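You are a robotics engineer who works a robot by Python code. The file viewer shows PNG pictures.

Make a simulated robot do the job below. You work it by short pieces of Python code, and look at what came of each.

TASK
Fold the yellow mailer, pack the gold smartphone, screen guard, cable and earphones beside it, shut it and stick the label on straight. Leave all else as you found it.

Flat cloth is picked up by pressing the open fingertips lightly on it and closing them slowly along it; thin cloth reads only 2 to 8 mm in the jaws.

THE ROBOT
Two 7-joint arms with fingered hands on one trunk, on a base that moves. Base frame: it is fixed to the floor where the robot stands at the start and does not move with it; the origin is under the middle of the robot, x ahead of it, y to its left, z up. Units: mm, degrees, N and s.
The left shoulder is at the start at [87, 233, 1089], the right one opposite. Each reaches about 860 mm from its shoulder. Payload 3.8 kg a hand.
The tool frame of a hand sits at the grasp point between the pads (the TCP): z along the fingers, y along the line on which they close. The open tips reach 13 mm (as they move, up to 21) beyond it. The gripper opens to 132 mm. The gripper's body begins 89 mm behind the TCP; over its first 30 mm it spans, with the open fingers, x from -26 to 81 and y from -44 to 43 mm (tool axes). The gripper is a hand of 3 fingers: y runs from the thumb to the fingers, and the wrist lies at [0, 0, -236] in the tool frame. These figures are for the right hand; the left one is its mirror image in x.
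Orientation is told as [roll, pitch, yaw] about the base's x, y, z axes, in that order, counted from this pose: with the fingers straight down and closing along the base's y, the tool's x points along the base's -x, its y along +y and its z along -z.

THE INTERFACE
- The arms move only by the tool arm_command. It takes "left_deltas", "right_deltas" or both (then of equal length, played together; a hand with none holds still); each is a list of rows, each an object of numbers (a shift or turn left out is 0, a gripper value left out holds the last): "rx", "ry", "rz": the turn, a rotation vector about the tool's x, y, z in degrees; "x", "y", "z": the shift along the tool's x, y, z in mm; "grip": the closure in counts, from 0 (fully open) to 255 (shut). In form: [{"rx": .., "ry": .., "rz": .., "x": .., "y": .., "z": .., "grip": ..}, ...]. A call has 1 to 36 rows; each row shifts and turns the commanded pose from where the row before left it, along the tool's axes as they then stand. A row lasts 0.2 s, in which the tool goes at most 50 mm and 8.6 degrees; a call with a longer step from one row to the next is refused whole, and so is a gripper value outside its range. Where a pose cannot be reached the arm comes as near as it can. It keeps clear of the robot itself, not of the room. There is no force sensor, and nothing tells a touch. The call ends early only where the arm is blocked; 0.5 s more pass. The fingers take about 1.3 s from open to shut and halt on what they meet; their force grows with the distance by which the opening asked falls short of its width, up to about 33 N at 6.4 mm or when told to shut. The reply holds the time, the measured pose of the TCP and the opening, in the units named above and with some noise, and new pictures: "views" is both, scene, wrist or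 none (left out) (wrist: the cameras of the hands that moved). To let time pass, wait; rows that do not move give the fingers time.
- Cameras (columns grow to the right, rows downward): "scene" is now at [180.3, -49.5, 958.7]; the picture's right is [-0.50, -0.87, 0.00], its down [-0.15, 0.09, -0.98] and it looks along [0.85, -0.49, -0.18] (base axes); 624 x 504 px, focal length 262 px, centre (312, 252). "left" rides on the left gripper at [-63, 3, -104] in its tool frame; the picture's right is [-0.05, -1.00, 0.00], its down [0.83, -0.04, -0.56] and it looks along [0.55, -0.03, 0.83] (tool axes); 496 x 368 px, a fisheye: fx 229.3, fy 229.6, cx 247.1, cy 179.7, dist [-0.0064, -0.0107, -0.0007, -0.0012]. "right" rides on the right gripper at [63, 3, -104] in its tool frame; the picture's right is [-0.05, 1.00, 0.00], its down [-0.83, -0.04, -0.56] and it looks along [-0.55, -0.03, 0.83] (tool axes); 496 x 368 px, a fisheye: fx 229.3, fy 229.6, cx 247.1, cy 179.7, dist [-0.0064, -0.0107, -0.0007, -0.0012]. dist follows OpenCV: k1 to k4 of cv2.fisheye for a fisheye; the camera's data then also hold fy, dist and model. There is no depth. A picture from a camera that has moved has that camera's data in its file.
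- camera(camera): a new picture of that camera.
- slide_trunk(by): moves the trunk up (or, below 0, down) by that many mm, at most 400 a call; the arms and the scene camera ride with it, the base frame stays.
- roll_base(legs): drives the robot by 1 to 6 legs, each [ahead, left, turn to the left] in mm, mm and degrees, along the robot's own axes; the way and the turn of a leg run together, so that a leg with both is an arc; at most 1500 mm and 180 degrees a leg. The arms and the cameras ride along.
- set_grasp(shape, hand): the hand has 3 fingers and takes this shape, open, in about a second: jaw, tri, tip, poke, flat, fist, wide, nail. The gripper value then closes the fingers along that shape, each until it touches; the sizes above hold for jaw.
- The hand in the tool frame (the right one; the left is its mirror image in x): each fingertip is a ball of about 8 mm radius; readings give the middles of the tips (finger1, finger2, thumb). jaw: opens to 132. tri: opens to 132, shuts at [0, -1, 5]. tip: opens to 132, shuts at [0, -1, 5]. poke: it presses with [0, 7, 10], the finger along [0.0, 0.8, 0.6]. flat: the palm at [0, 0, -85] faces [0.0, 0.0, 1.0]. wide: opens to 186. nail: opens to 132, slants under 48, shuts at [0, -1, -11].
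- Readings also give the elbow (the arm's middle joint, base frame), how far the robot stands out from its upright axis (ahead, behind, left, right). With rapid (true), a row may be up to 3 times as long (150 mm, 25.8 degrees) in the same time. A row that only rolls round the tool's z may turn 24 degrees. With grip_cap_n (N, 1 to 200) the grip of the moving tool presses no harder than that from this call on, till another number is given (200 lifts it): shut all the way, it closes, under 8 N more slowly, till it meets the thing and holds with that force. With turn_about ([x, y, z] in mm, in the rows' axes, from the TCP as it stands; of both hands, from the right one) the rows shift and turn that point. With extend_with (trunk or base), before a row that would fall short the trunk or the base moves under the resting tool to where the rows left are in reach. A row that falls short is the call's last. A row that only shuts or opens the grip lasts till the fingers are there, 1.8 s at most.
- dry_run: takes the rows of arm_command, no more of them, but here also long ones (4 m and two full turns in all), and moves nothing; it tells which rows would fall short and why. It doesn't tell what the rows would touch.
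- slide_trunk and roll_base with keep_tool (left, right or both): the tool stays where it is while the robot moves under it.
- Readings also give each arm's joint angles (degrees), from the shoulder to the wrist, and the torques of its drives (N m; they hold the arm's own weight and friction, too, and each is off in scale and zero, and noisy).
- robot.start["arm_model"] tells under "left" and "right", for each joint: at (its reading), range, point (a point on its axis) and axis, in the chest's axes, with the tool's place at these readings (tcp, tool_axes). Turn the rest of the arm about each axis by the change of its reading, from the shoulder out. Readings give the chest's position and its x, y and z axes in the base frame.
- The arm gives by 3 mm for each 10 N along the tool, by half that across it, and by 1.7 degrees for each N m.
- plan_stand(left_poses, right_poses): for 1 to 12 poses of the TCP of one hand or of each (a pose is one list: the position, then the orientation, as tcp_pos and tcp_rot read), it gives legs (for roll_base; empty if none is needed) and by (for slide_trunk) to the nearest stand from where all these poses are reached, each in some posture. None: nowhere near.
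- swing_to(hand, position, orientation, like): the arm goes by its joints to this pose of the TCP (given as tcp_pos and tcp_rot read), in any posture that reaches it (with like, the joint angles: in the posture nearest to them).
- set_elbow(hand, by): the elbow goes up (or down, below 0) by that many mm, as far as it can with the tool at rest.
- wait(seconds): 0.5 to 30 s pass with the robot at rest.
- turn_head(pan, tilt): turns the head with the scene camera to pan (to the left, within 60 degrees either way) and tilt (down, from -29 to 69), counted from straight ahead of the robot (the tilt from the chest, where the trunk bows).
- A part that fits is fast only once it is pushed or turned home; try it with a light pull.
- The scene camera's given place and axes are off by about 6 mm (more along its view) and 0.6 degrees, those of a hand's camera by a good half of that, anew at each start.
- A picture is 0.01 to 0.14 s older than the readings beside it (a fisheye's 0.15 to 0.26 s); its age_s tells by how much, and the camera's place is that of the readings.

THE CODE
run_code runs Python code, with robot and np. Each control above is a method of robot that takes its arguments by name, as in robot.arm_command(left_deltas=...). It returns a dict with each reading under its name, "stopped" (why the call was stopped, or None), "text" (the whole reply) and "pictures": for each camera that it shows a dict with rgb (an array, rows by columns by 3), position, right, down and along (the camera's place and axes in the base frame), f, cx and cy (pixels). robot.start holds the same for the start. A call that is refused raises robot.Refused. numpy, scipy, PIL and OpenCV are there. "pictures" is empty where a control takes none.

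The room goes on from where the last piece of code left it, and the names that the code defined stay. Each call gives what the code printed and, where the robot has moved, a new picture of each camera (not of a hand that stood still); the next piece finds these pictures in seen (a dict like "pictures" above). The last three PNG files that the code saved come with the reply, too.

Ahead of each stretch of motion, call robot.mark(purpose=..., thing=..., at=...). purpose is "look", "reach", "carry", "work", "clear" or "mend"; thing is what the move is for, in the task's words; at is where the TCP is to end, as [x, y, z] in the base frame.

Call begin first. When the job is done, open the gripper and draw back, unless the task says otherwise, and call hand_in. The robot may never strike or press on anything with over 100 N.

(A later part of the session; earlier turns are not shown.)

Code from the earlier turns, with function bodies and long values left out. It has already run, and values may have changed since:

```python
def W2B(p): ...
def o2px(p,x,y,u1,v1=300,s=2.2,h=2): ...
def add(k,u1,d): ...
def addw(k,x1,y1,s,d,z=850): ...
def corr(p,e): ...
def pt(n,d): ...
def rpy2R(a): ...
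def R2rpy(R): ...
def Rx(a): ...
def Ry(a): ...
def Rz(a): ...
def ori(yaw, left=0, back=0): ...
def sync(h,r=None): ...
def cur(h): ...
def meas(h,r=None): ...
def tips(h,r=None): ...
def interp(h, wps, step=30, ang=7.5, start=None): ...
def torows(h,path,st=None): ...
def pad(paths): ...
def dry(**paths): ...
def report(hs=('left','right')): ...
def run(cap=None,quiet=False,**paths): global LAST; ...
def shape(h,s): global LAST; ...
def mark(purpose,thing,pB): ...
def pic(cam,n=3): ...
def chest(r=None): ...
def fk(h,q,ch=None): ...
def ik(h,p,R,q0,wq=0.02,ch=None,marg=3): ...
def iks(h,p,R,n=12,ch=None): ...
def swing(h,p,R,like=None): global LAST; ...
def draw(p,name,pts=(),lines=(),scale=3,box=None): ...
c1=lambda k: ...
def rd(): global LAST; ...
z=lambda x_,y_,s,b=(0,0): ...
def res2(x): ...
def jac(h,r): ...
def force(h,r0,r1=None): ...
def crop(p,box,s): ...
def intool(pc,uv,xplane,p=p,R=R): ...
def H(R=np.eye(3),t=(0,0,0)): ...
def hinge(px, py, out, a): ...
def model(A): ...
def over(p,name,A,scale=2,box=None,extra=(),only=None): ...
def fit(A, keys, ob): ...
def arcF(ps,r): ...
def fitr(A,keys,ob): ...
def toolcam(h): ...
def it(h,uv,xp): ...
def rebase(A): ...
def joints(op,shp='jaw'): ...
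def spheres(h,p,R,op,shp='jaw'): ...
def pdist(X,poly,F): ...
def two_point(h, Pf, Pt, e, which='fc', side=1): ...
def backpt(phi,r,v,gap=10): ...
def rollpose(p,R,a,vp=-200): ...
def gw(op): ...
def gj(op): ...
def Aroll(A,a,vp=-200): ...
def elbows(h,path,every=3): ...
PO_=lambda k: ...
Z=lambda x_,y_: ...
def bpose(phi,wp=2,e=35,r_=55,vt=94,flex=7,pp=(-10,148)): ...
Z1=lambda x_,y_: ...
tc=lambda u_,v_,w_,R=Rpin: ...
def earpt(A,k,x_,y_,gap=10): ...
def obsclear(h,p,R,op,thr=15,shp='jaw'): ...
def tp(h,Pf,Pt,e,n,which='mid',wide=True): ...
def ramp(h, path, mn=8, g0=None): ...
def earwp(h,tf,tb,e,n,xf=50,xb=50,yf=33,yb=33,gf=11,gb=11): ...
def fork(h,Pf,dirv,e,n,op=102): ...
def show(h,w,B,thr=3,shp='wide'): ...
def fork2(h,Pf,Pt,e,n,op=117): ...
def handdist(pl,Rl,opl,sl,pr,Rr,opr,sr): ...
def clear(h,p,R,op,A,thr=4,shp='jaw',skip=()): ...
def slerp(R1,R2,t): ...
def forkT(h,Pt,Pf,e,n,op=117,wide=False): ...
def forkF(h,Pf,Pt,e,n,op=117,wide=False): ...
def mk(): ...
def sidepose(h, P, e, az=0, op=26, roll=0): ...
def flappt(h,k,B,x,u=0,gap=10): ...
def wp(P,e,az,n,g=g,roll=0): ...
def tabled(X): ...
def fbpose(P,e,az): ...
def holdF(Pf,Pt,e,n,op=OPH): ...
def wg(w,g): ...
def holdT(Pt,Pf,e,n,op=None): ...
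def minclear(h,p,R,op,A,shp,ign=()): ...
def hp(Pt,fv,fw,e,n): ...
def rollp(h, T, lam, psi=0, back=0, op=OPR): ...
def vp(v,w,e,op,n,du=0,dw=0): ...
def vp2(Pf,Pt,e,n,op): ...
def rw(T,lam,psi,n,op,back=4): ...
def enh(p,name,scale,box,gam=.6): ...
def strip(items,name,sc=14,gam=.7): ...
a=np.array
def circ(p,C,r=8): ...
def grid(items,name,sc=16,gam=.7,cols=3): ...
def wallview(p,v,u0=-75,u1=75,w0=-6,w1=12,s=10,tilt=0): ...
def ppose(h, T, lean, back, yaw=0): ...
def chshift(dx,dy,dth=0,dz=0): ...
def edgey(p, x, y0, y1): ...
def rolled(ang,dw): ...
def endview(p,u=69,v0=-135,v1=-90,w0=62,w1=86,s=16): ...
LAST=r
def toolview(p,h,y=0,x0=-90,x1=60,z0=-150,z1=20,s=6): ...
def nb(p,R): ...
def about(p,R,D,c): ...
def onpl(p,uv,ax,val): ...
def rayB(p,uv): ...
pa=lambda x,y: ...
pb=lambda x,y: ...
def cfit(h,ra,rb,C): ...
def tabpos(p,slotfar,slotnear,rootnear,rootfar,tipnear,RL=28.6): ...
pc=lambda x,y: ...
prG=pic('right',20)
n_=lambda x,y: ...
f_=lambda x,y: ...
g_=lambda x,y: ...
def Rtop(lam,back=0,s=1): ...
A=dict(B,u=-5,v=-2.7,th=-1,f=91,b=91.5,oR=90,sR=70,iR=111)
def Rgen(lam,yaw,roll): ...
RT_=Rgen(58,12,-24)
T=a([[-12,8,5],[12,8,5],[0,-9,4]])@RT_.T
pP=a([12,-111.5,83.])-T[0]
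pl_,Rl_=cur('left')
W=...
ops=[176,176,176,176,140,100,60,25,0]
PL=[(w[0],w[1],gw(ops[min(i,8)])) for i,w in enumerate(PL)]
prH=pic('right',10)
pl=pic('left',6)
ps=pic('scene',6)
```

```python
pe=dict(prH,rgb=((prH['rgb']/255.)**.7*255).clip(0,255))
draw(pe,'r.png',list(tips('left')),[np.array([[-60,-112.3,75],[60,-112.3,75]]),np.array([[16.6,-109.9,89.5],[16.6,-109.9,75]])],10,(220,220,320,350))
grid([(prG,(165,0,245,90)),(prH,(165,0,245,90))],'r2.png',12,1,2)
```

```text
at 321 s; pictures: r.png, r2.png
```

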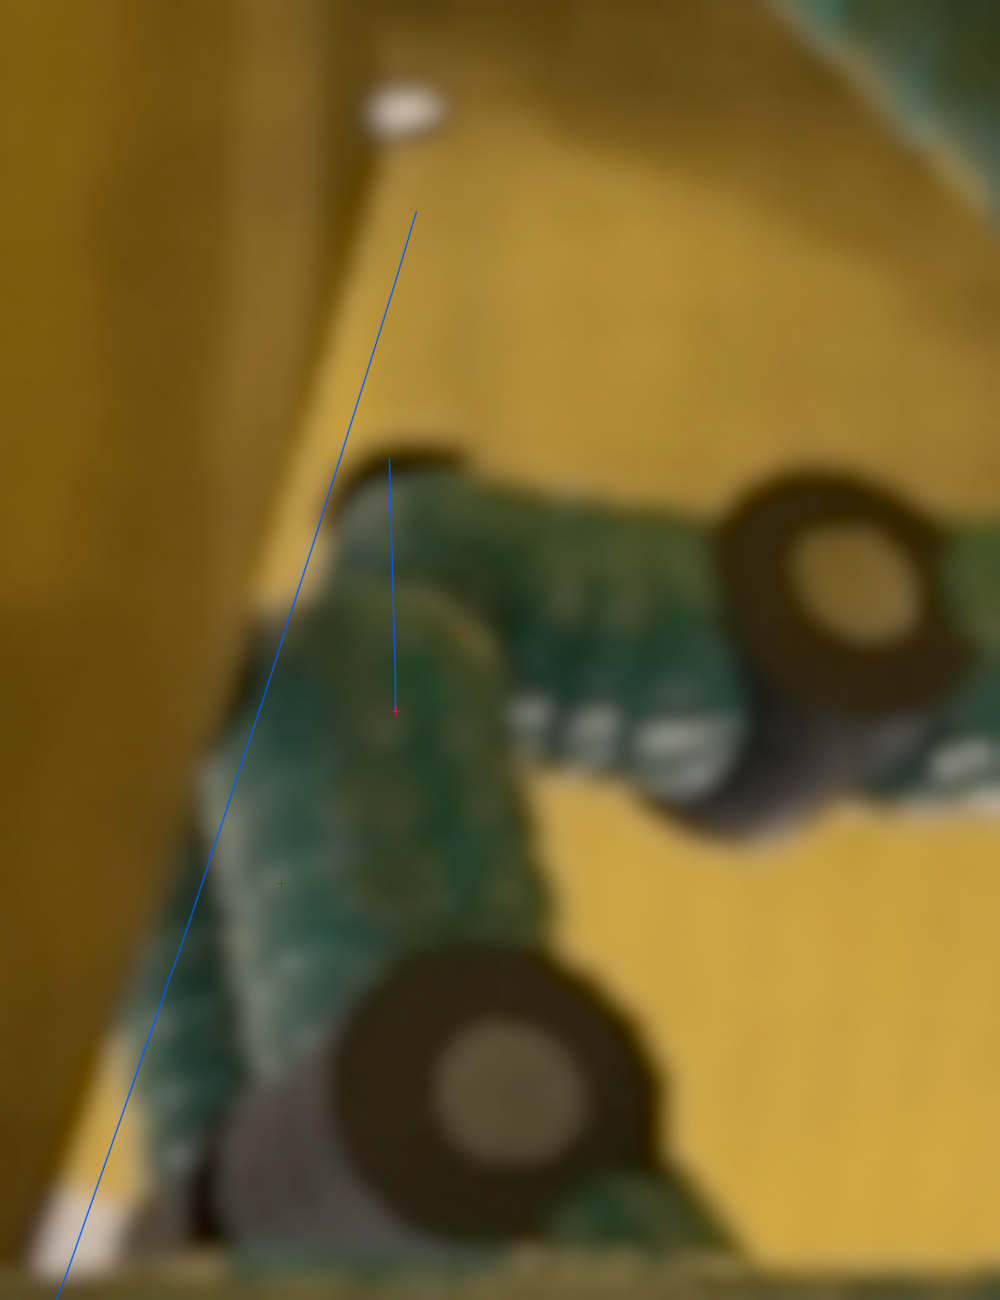

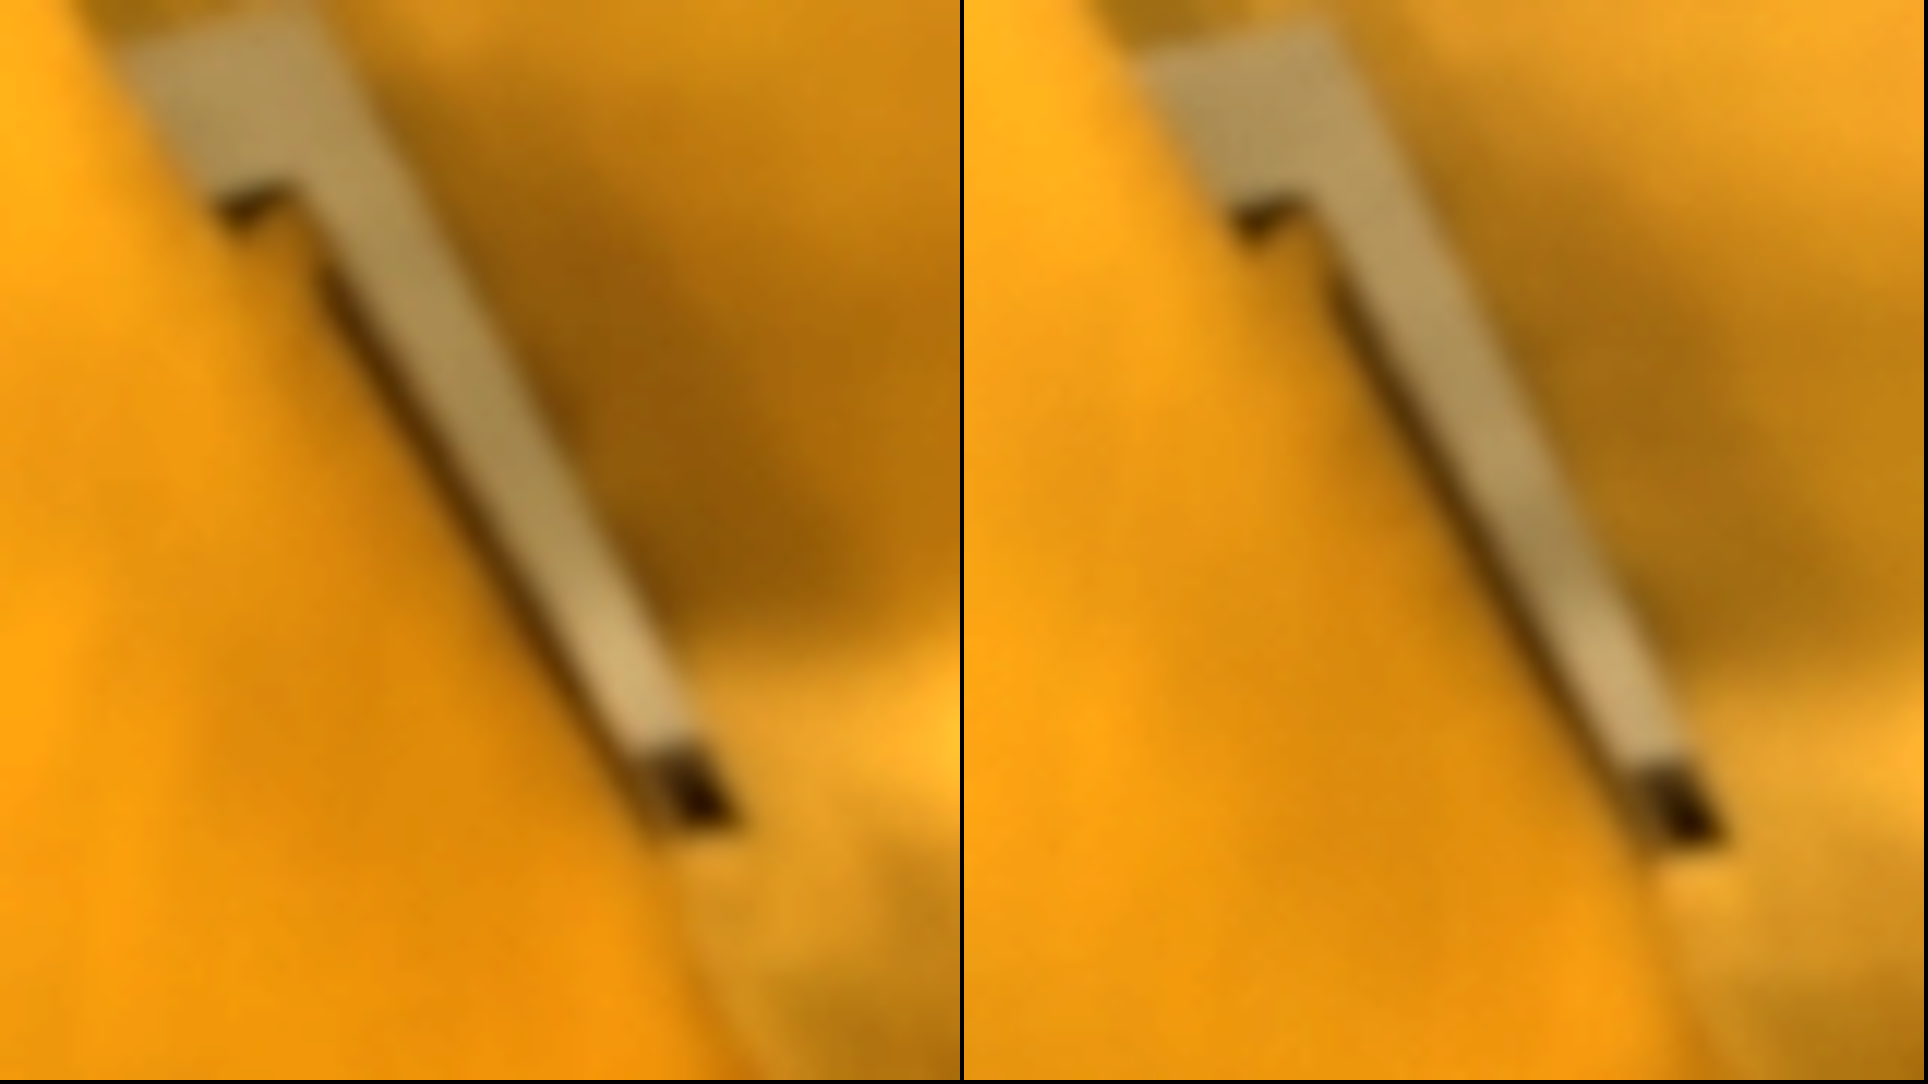

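```python
r4=LAST;pl_,Rl_=cur('left')
PL=interp('left',[(pl_+[0,-1.5,-8],Rl_,255,2),(pl_+[0,-1.5,-31],Rl_,255,4)])
run(left=PL);report(['right']);print(force('left',r4).round(1),force('right',r4).round(1),LAST['left_fingertips'])
prI=pic('right',14);pl=pic('left',4)
grid([(prH,(165,0,245,90)),(prI,(165,0,245,90))],'r2.png',12,1,2)
grid([(prH,(215,220,305,350)),(prI,(215,220,305,350))],'r.png',8,.7,2)
```

```text
left at [  22.7 -112.6   92.4] err [-1.2 -2.3 24.2] rot [-2.2 -0.8 -0.3] w 0.0 q [  75   -8  -52   47 -138   32  123] 
   tips [[19.2, -108.4, 81.5], [30.8, -118.0, 99.8], [21.6, -113.5, 92.2]]
right at [  31.8 -111.4   30.3] err [ 1.6  1.4 24.4] rot [-1.1  3.1 -0.1] w 13.7 q [  25   63  -32  104 -147   34  126] 
   tips [[26.8, -106.2, 19.6], [41.3, -106.0, 38.8], [32.3, -125.6, 28.4]]
[ 5.9 -1.7 40.7] [ 6.  -4.6  0.1] [[-11.9, -2.5, 1.2], [11.8, -2.3, 2.3], [-0.4, 1.2, 0.7]]
at 322 s; pictures: scene, left, r2.png, r.png
```

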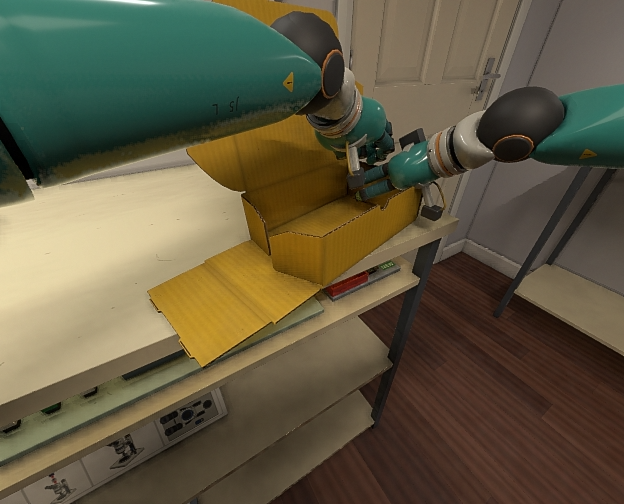

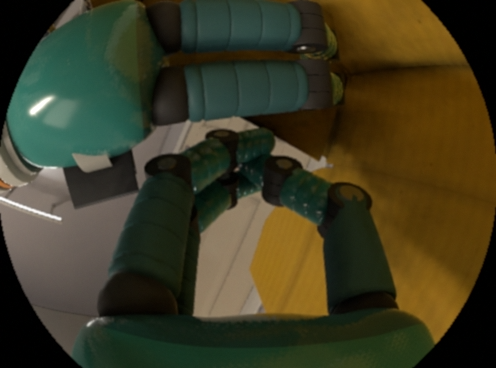

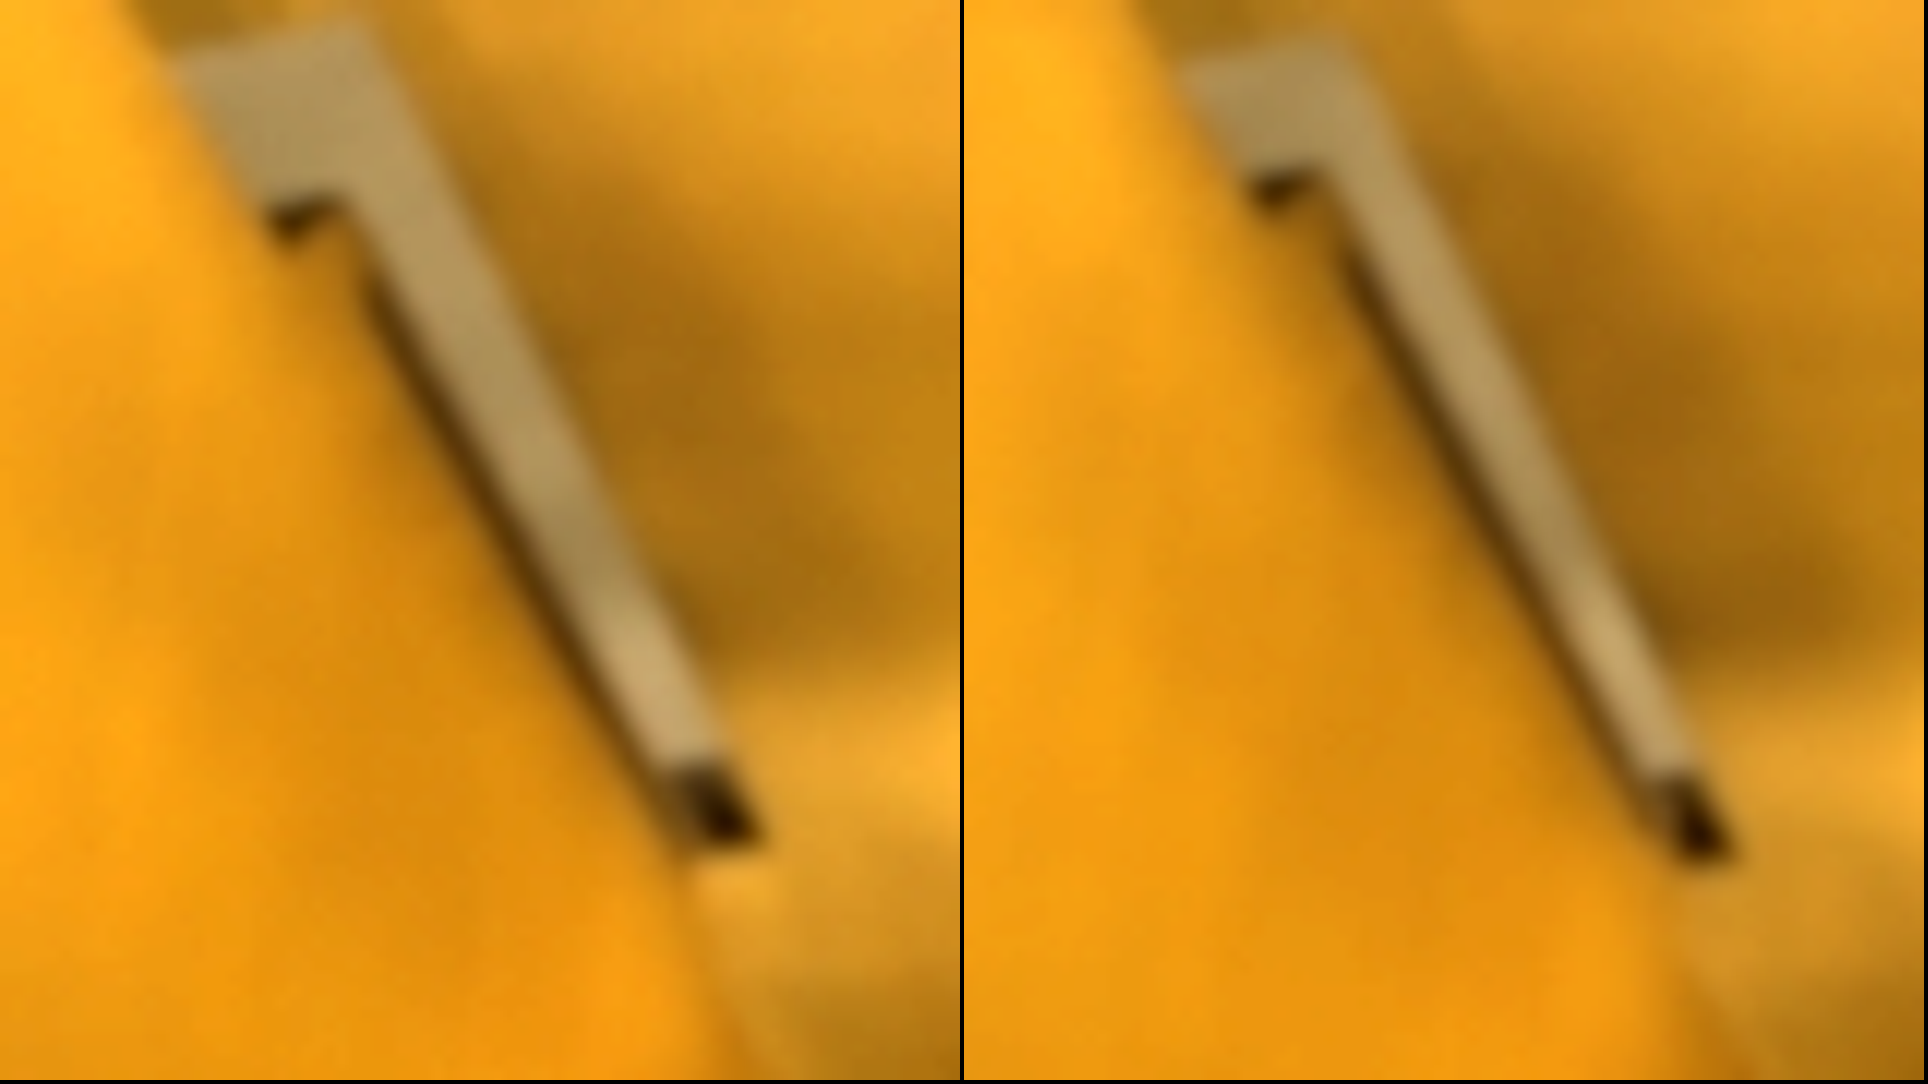

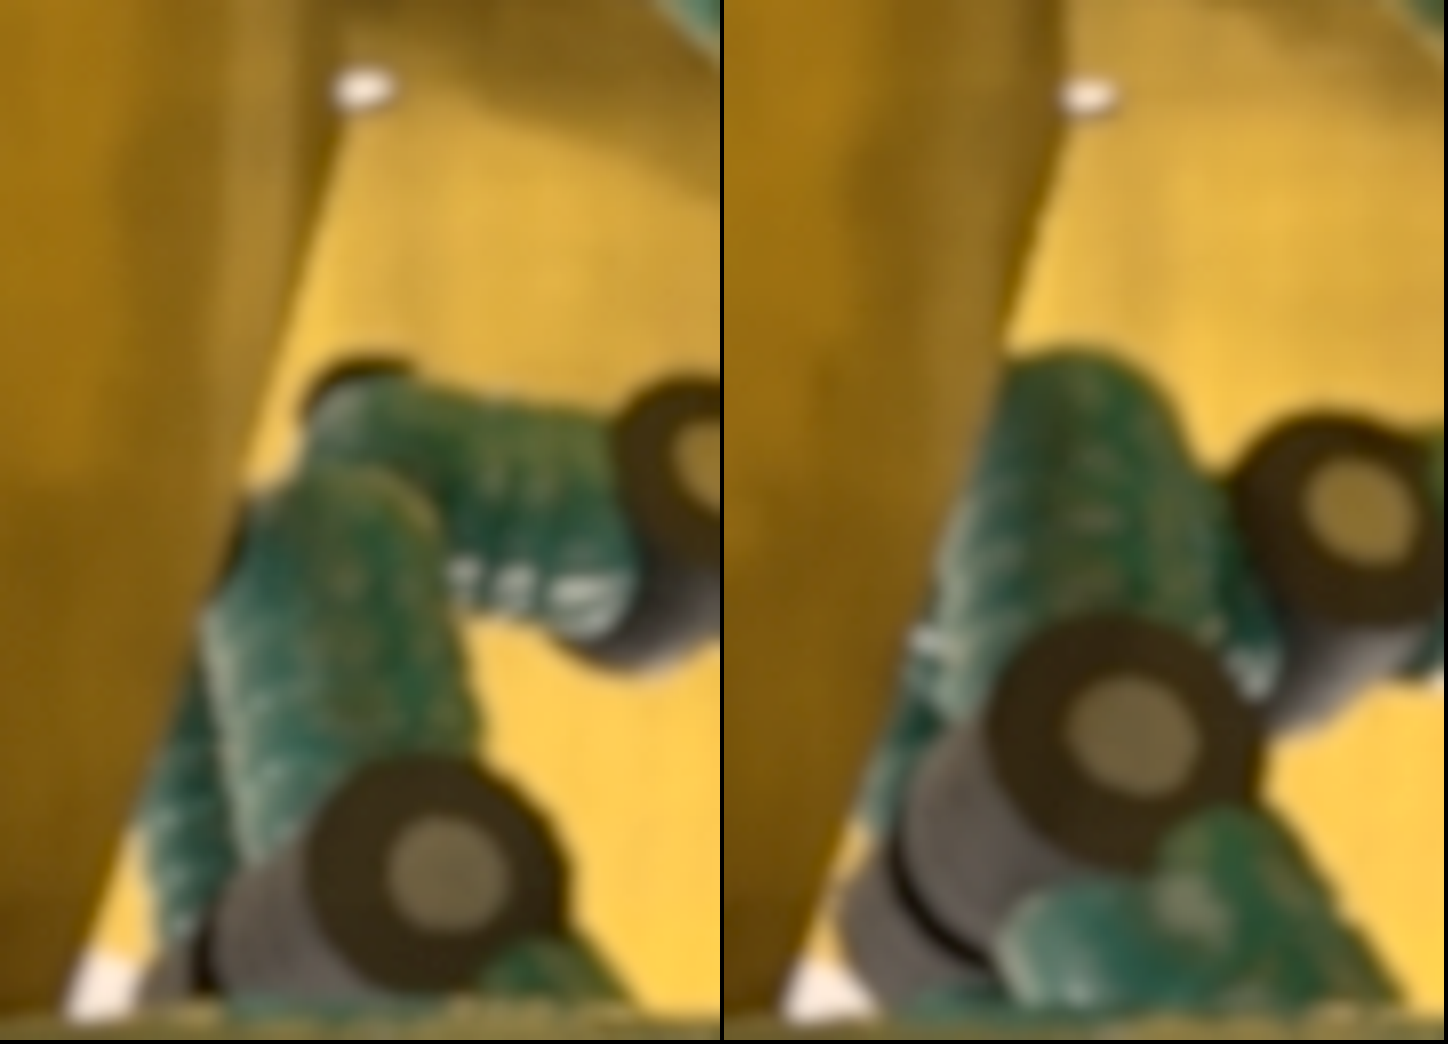

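```python
def tabw(p,sn,sf,rn,bf,sc=12,o=(165,0),ox=0):
    q=lambda x:(o[0]+(x[0]-ox)/sc-.5,o[1]+x[1]/sc-.5)
    a_,b_=onpl(p,q(sn),2,2),onpl(p,q(sf),2,2);mid=(a_[0]+b_[0])/2
    ws=np.arange(0,8,.05);k=(b_[0]-a_[0])/29.2
    w1=ws[np.argmin([abs(onpl(p,q(rn),2,w)[0]-(mid-13.7*k)) for w in ws])];w2=ws[np.argmin([abs(onpl(p,q(bf),2,w)[0]-(mid+10.9*k)) for w in ws])]
    print('slot len %.1f root w %.1f band w %.1f'%(b_[0]-a_[0],w1,w2))
tabw(prH,(240,40),(765,848),(290,250),(680,865));tabw(prI,(1240,52),(1738,862),(1272,215),(1650,825),ox=964)
pr_,Rr_=cur('right');pl_,Rl_=cur('left');T=tips('right');pm,_=meas('right')
p1,R1=about(pr_,Rr_,Rx(-5),T[2]+(pr_-pm))
run(left=interp('left',[(pl_+[0,0,-6],Rl_,255,4)]),right=interp('right',[(p1,R1,255,4)]));print(force('left',r4).round(1),force('right',r4).round(1),LAST['left_fingertips'])
prJ=pic('right',14)
grid([(prI,(165,0,245,90)),(prJ,(165,0,245,90))],'r2.png',12,1,2)
grid([(prI,(215,220,305,350)),(prJ,(215,220,305,350))],'r.png',8,.7,2)
```

```text
slot len 29.5 root w 5.8 band w 4.0
slot len 28.4 root w 4.7 band w 2.7
STOPPED stopped in row 4 (left hand): the arm was blocked; the commanded pose is now the measured one
left at [  25.2 -120.9   98.4] err [0. 0. 0.] rot [0. 0. 0.] w 0.0 q [  76   -7  -51   50 -139   34  124] 
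   tips [[20.1, -118.0, 87.5], [31.6, -128.3, 106.6], [24.8, -120.8, 98.0]]
right at [  35.7 -120.5   37.2] err [0. 0. 0.] rot [0. 0. 0.] w 13.2 q [  25   63  -28  106 -145   38  121] 
   tips [[31.6, -113.7, 25.8], [45.3, -114.5, 45.2], [36.5, -134.4, 37.1]]
[-0.9  4.6 10.6] [  9.3  -2.8 -51. ] [[-12.2, -0.5, 1.9], [12.3, 0.2, 3.4], [-0.6, 0.2, 0.0]]
at 324 s; pictures: scene, right, left, r2.png, r.png
```

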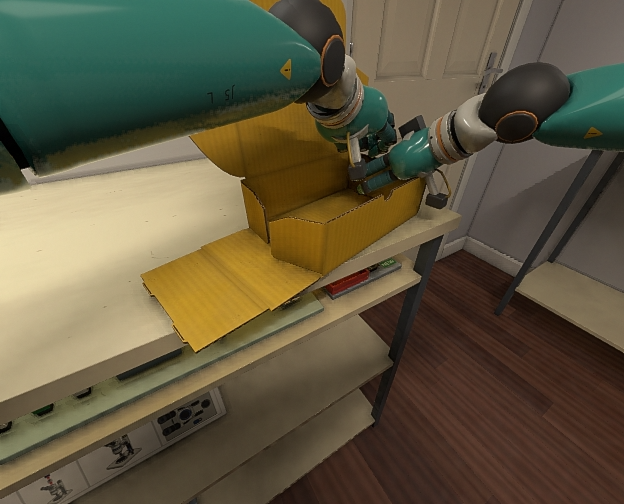

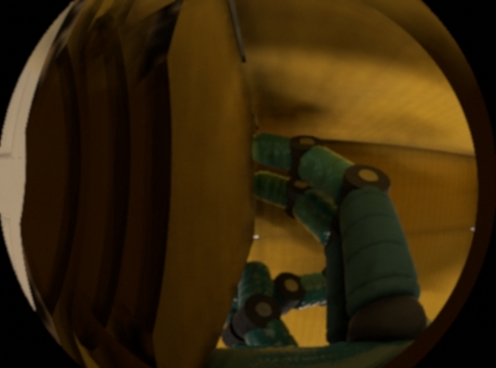

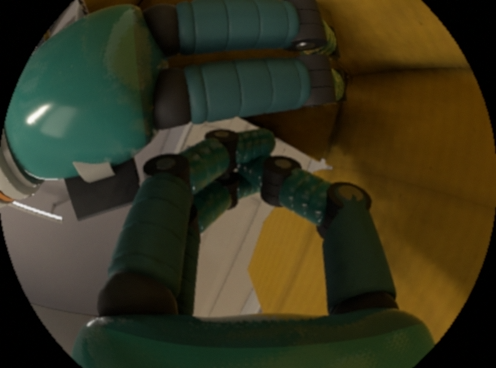

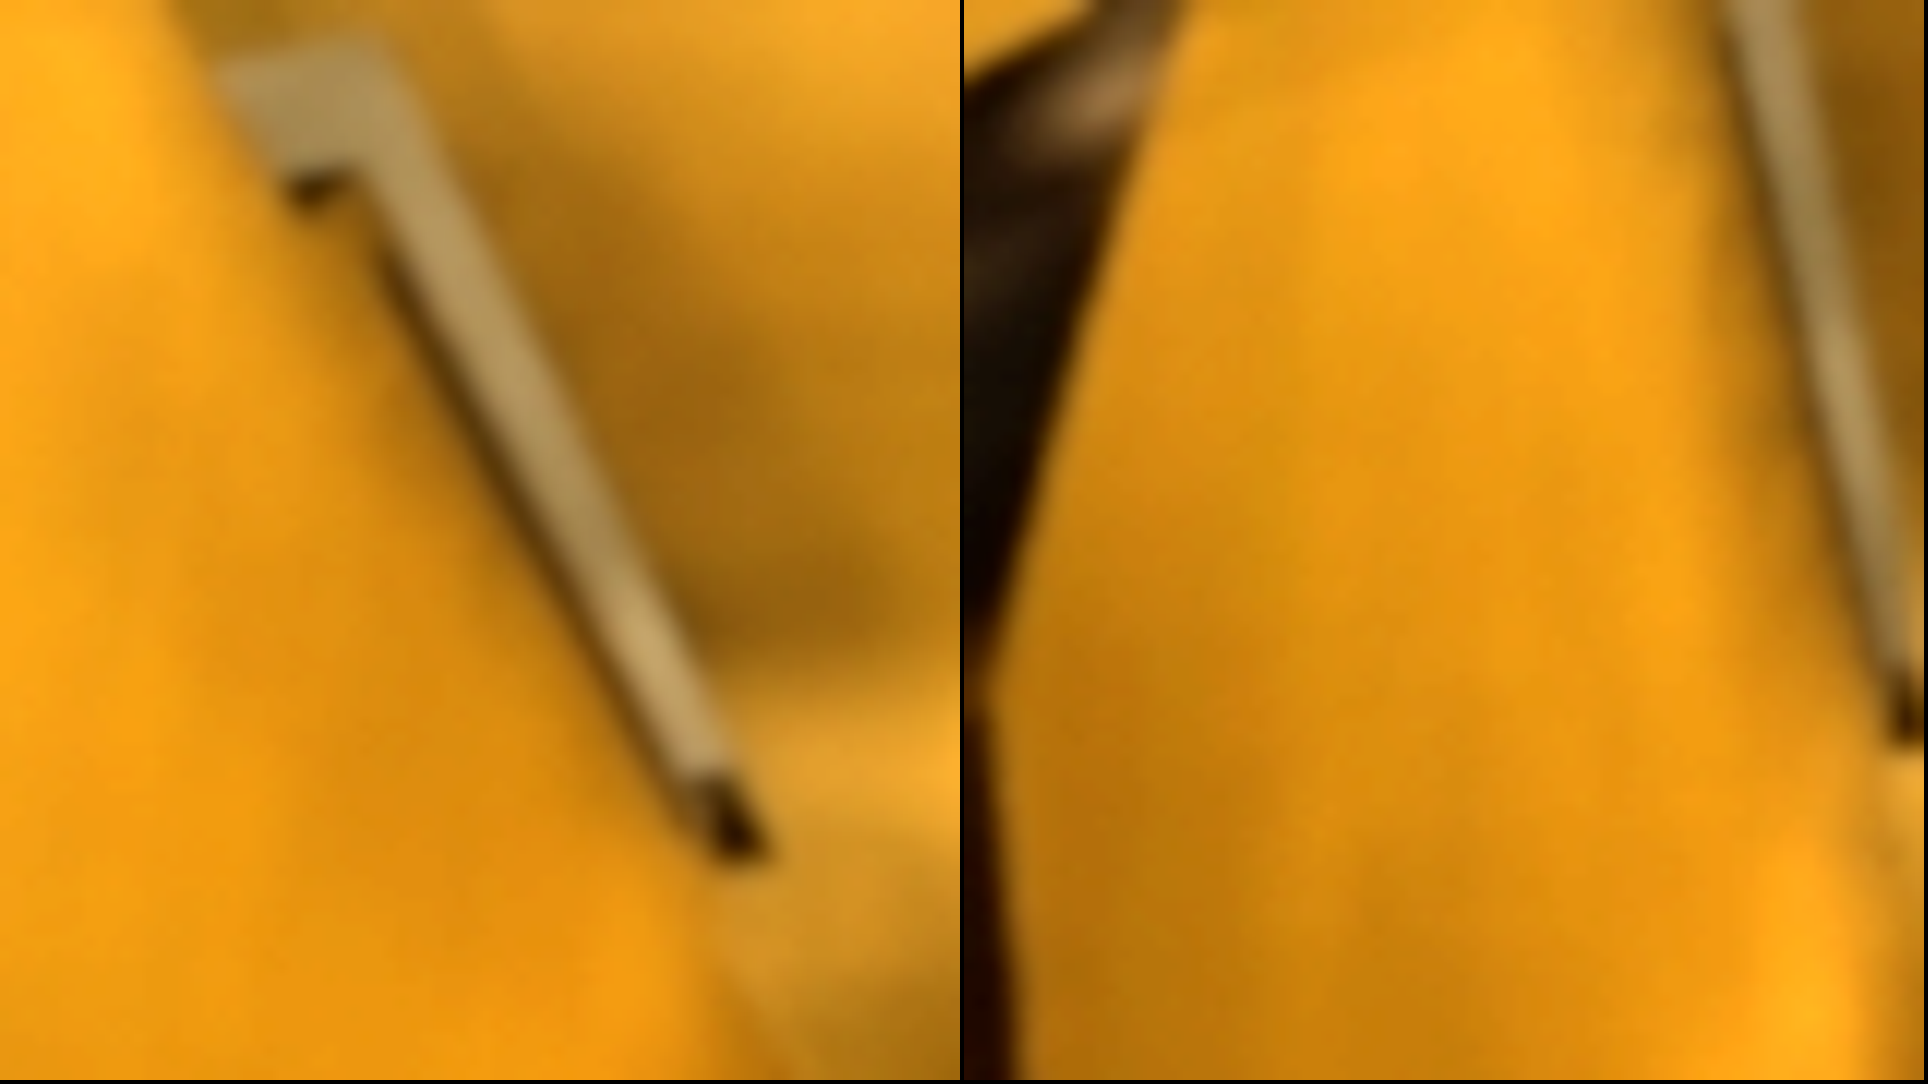

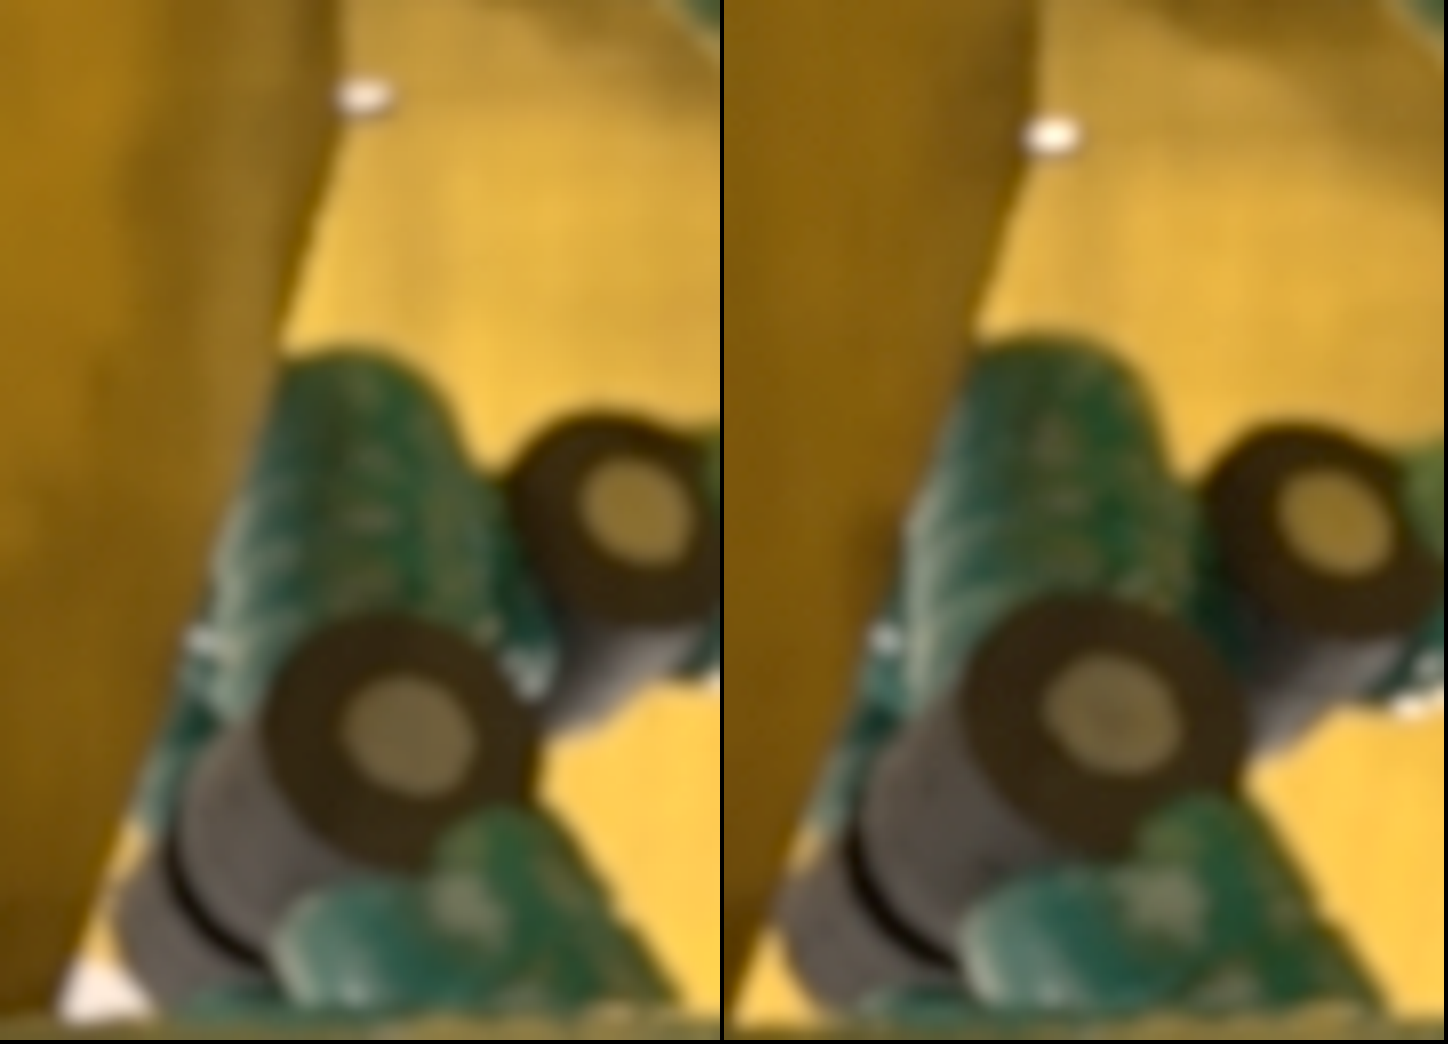

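```python
print(LAST['text'][:400])
prJ=pic('right',20)
grid([(prH,(200,45,240,85)),(prI,(200,45,240,85)),(prJ,(222,35,262,75))],'r2.png',16,1,3)
grid([(prH,(230,100,270,140)),(prI,(230,100,270,140)),(prJ,(235,100,275,140))],'r.png',16,1,3)
ps=pic('scene',6);over(ps,'s.png',A,4,(130,100,470,370))
```

```text
t: 324.0
left_tcp_pos: [645.1, -572.4, 947.7]
left_tcp_rot: [35.4, 53.1, 166.2]
left_width: 0.0
left_shape: wide
left_fingertips: [[-12.2, -0.5, 1.9], [12.3, 0.2, 3.4], [-0.6, 0.2, 0.0]]
left_joint angles: [75.8, -7.4, -51.3, 49.8, -139.3, 33.5, 124.4]
left_joint torques: [10.92, 1.49, 0.81, 0.67, 0.02, 0.9, -0.09]
left_elbow: [363.4, -150.4, 1062.9]
right_tcp_pos: [654.6, -567.9, 886.5]
right_tcp
at 324 s; pictures: r2.png, r.png, s.png
```

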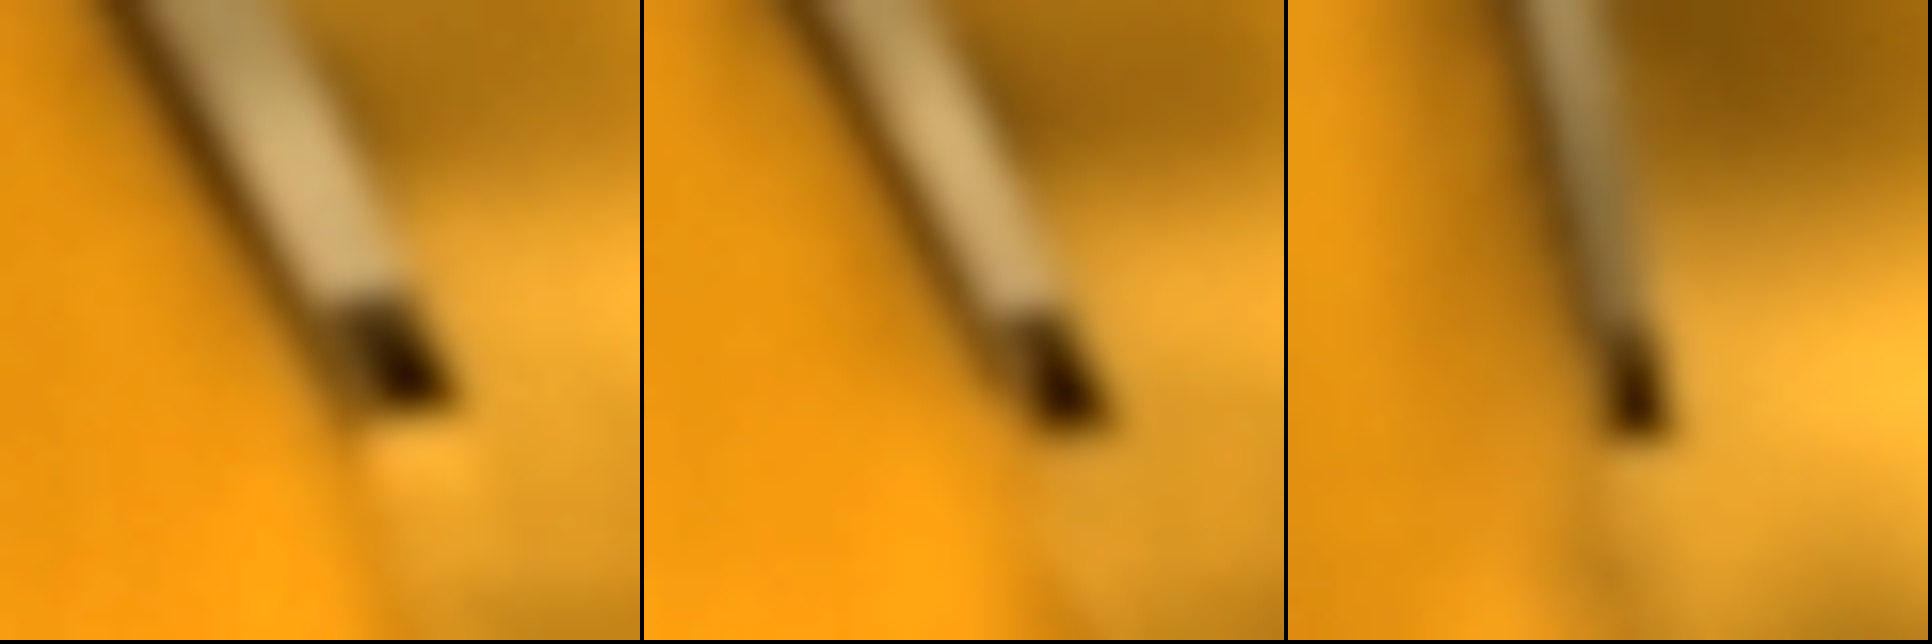

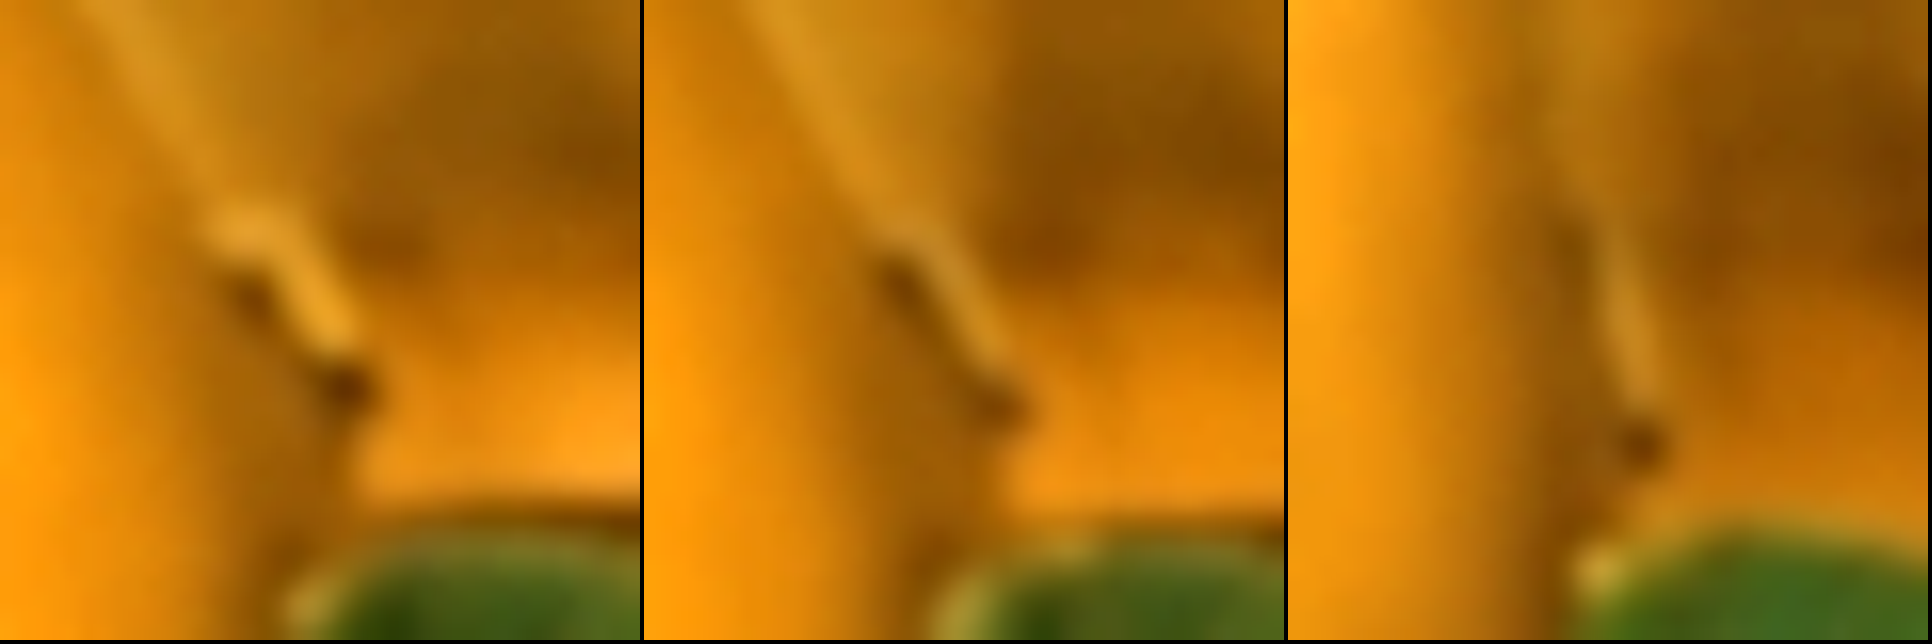

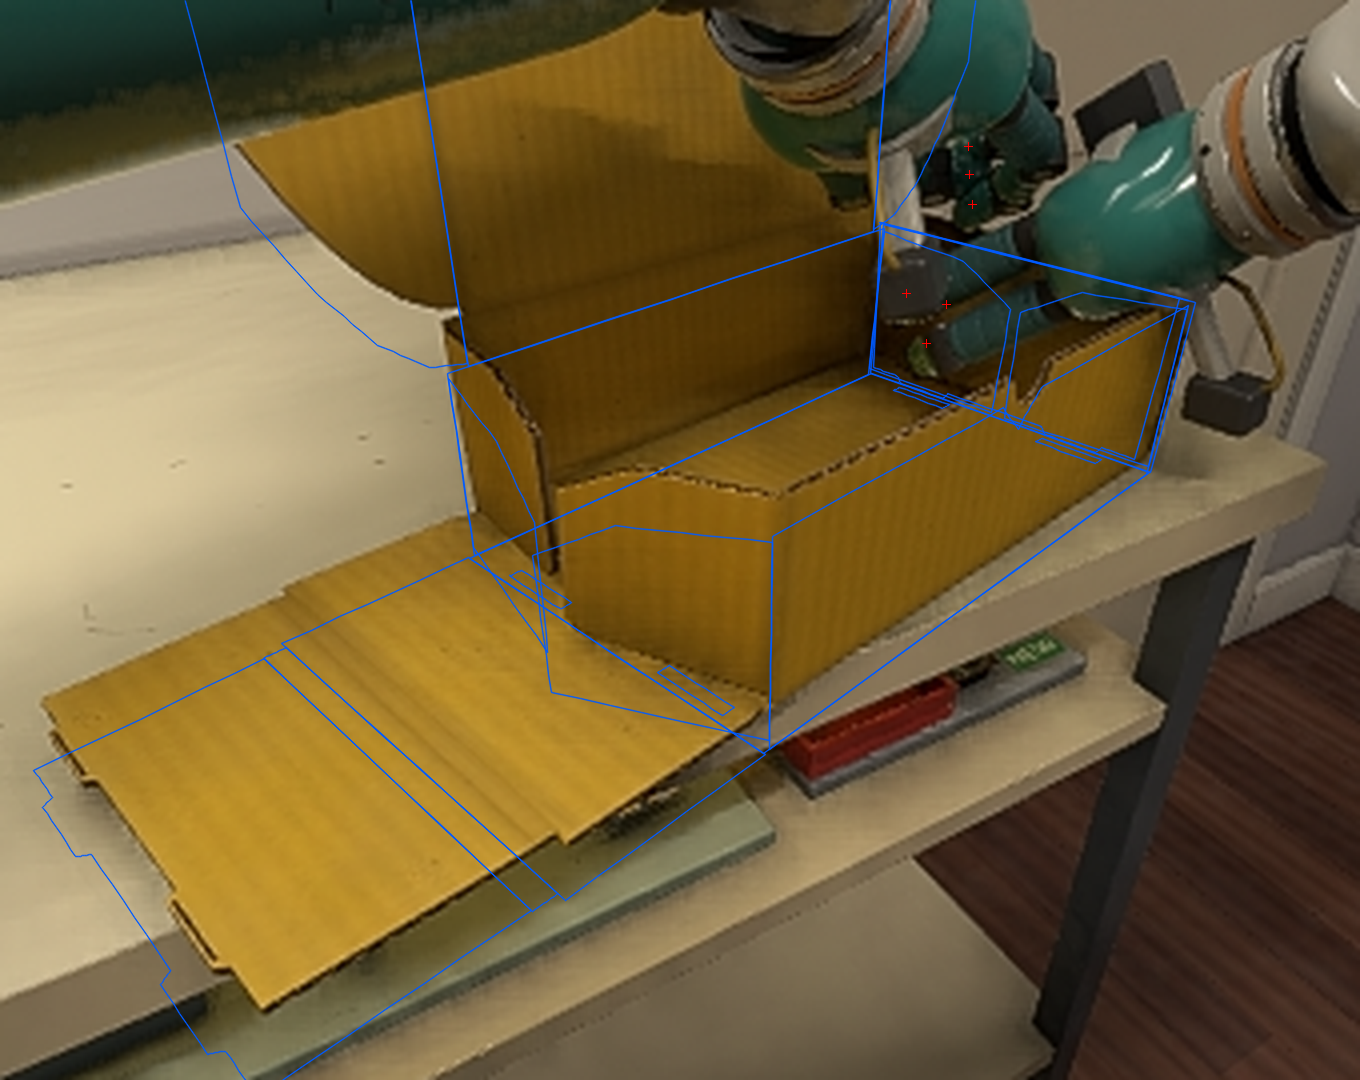

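```python
r5=LAST;pr_,Rr_=cur('right');pl_,Rl_=cur('left')
PR=interp('right',[(pr_+[0,0,-8],Rr_,255,2),(pr_+[0,0,-16],Rr_,255,3)])
PL=interp('left',[(pl_+[0,0,-10],Rl_,255,2),(pl_+[0,0,-28],Rl_,255,3)])
mark('work','top of the right side wall, to click its tabs',pl_+[0,0,-7])
run(left=PL,right=PR);print(force('left',r5).round(1),force('right',r5).round(1),LAST['left_fingertips'],LAST['right_fingertips'])
prK=pic('right',16);enh(prK,'r.png',3,(0,0,496,368),.7)
grid([(prI,(165,0,245,90)),(prK,(195,0,275,90))],'r2.png',12,1,2)
ps=pic('scene',6);over(ps,'s.png',A,4,(130,100,470,370))
```

```text
left at [  27.1 -117.5   89.8] err [ 1.9  3.4 19.4] rot [-1.6 -1.1  0. ] w 0.0 q [  74   -8  -52   47 -139   29  122] 
   tips [[21.2, -114.6, 79.9], [30.5, -125.3, 100.1], [27.8, -117.9, 89.1]]
right at [  33.4 -119.7   29.6] err [-2.3  0.8  8.4] rot [-0.6 -0.3 -0.3] w 13.1 q [  24   61  -29  104 -147   37  120] 
   tips [[29.4, -113.0, 18.1], [43.0, -113.7, 37.6], [35.0, -133.8, 28.3]]
[ 7.   5.3 23.1] [-4.6 -1.6 -0.7] [[-11.8, 0.7, 1.0], [12.6, 3.5, 2.7], [-0.1, -0.7, 0.8]] [[11.7, 7.1, 2.2], [-12.0, 6.3, 2.8], [0.3, -13.7, 3.7]]
at 326 s; pictures: scene, right, left, r.png, r2.png, s.png
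```

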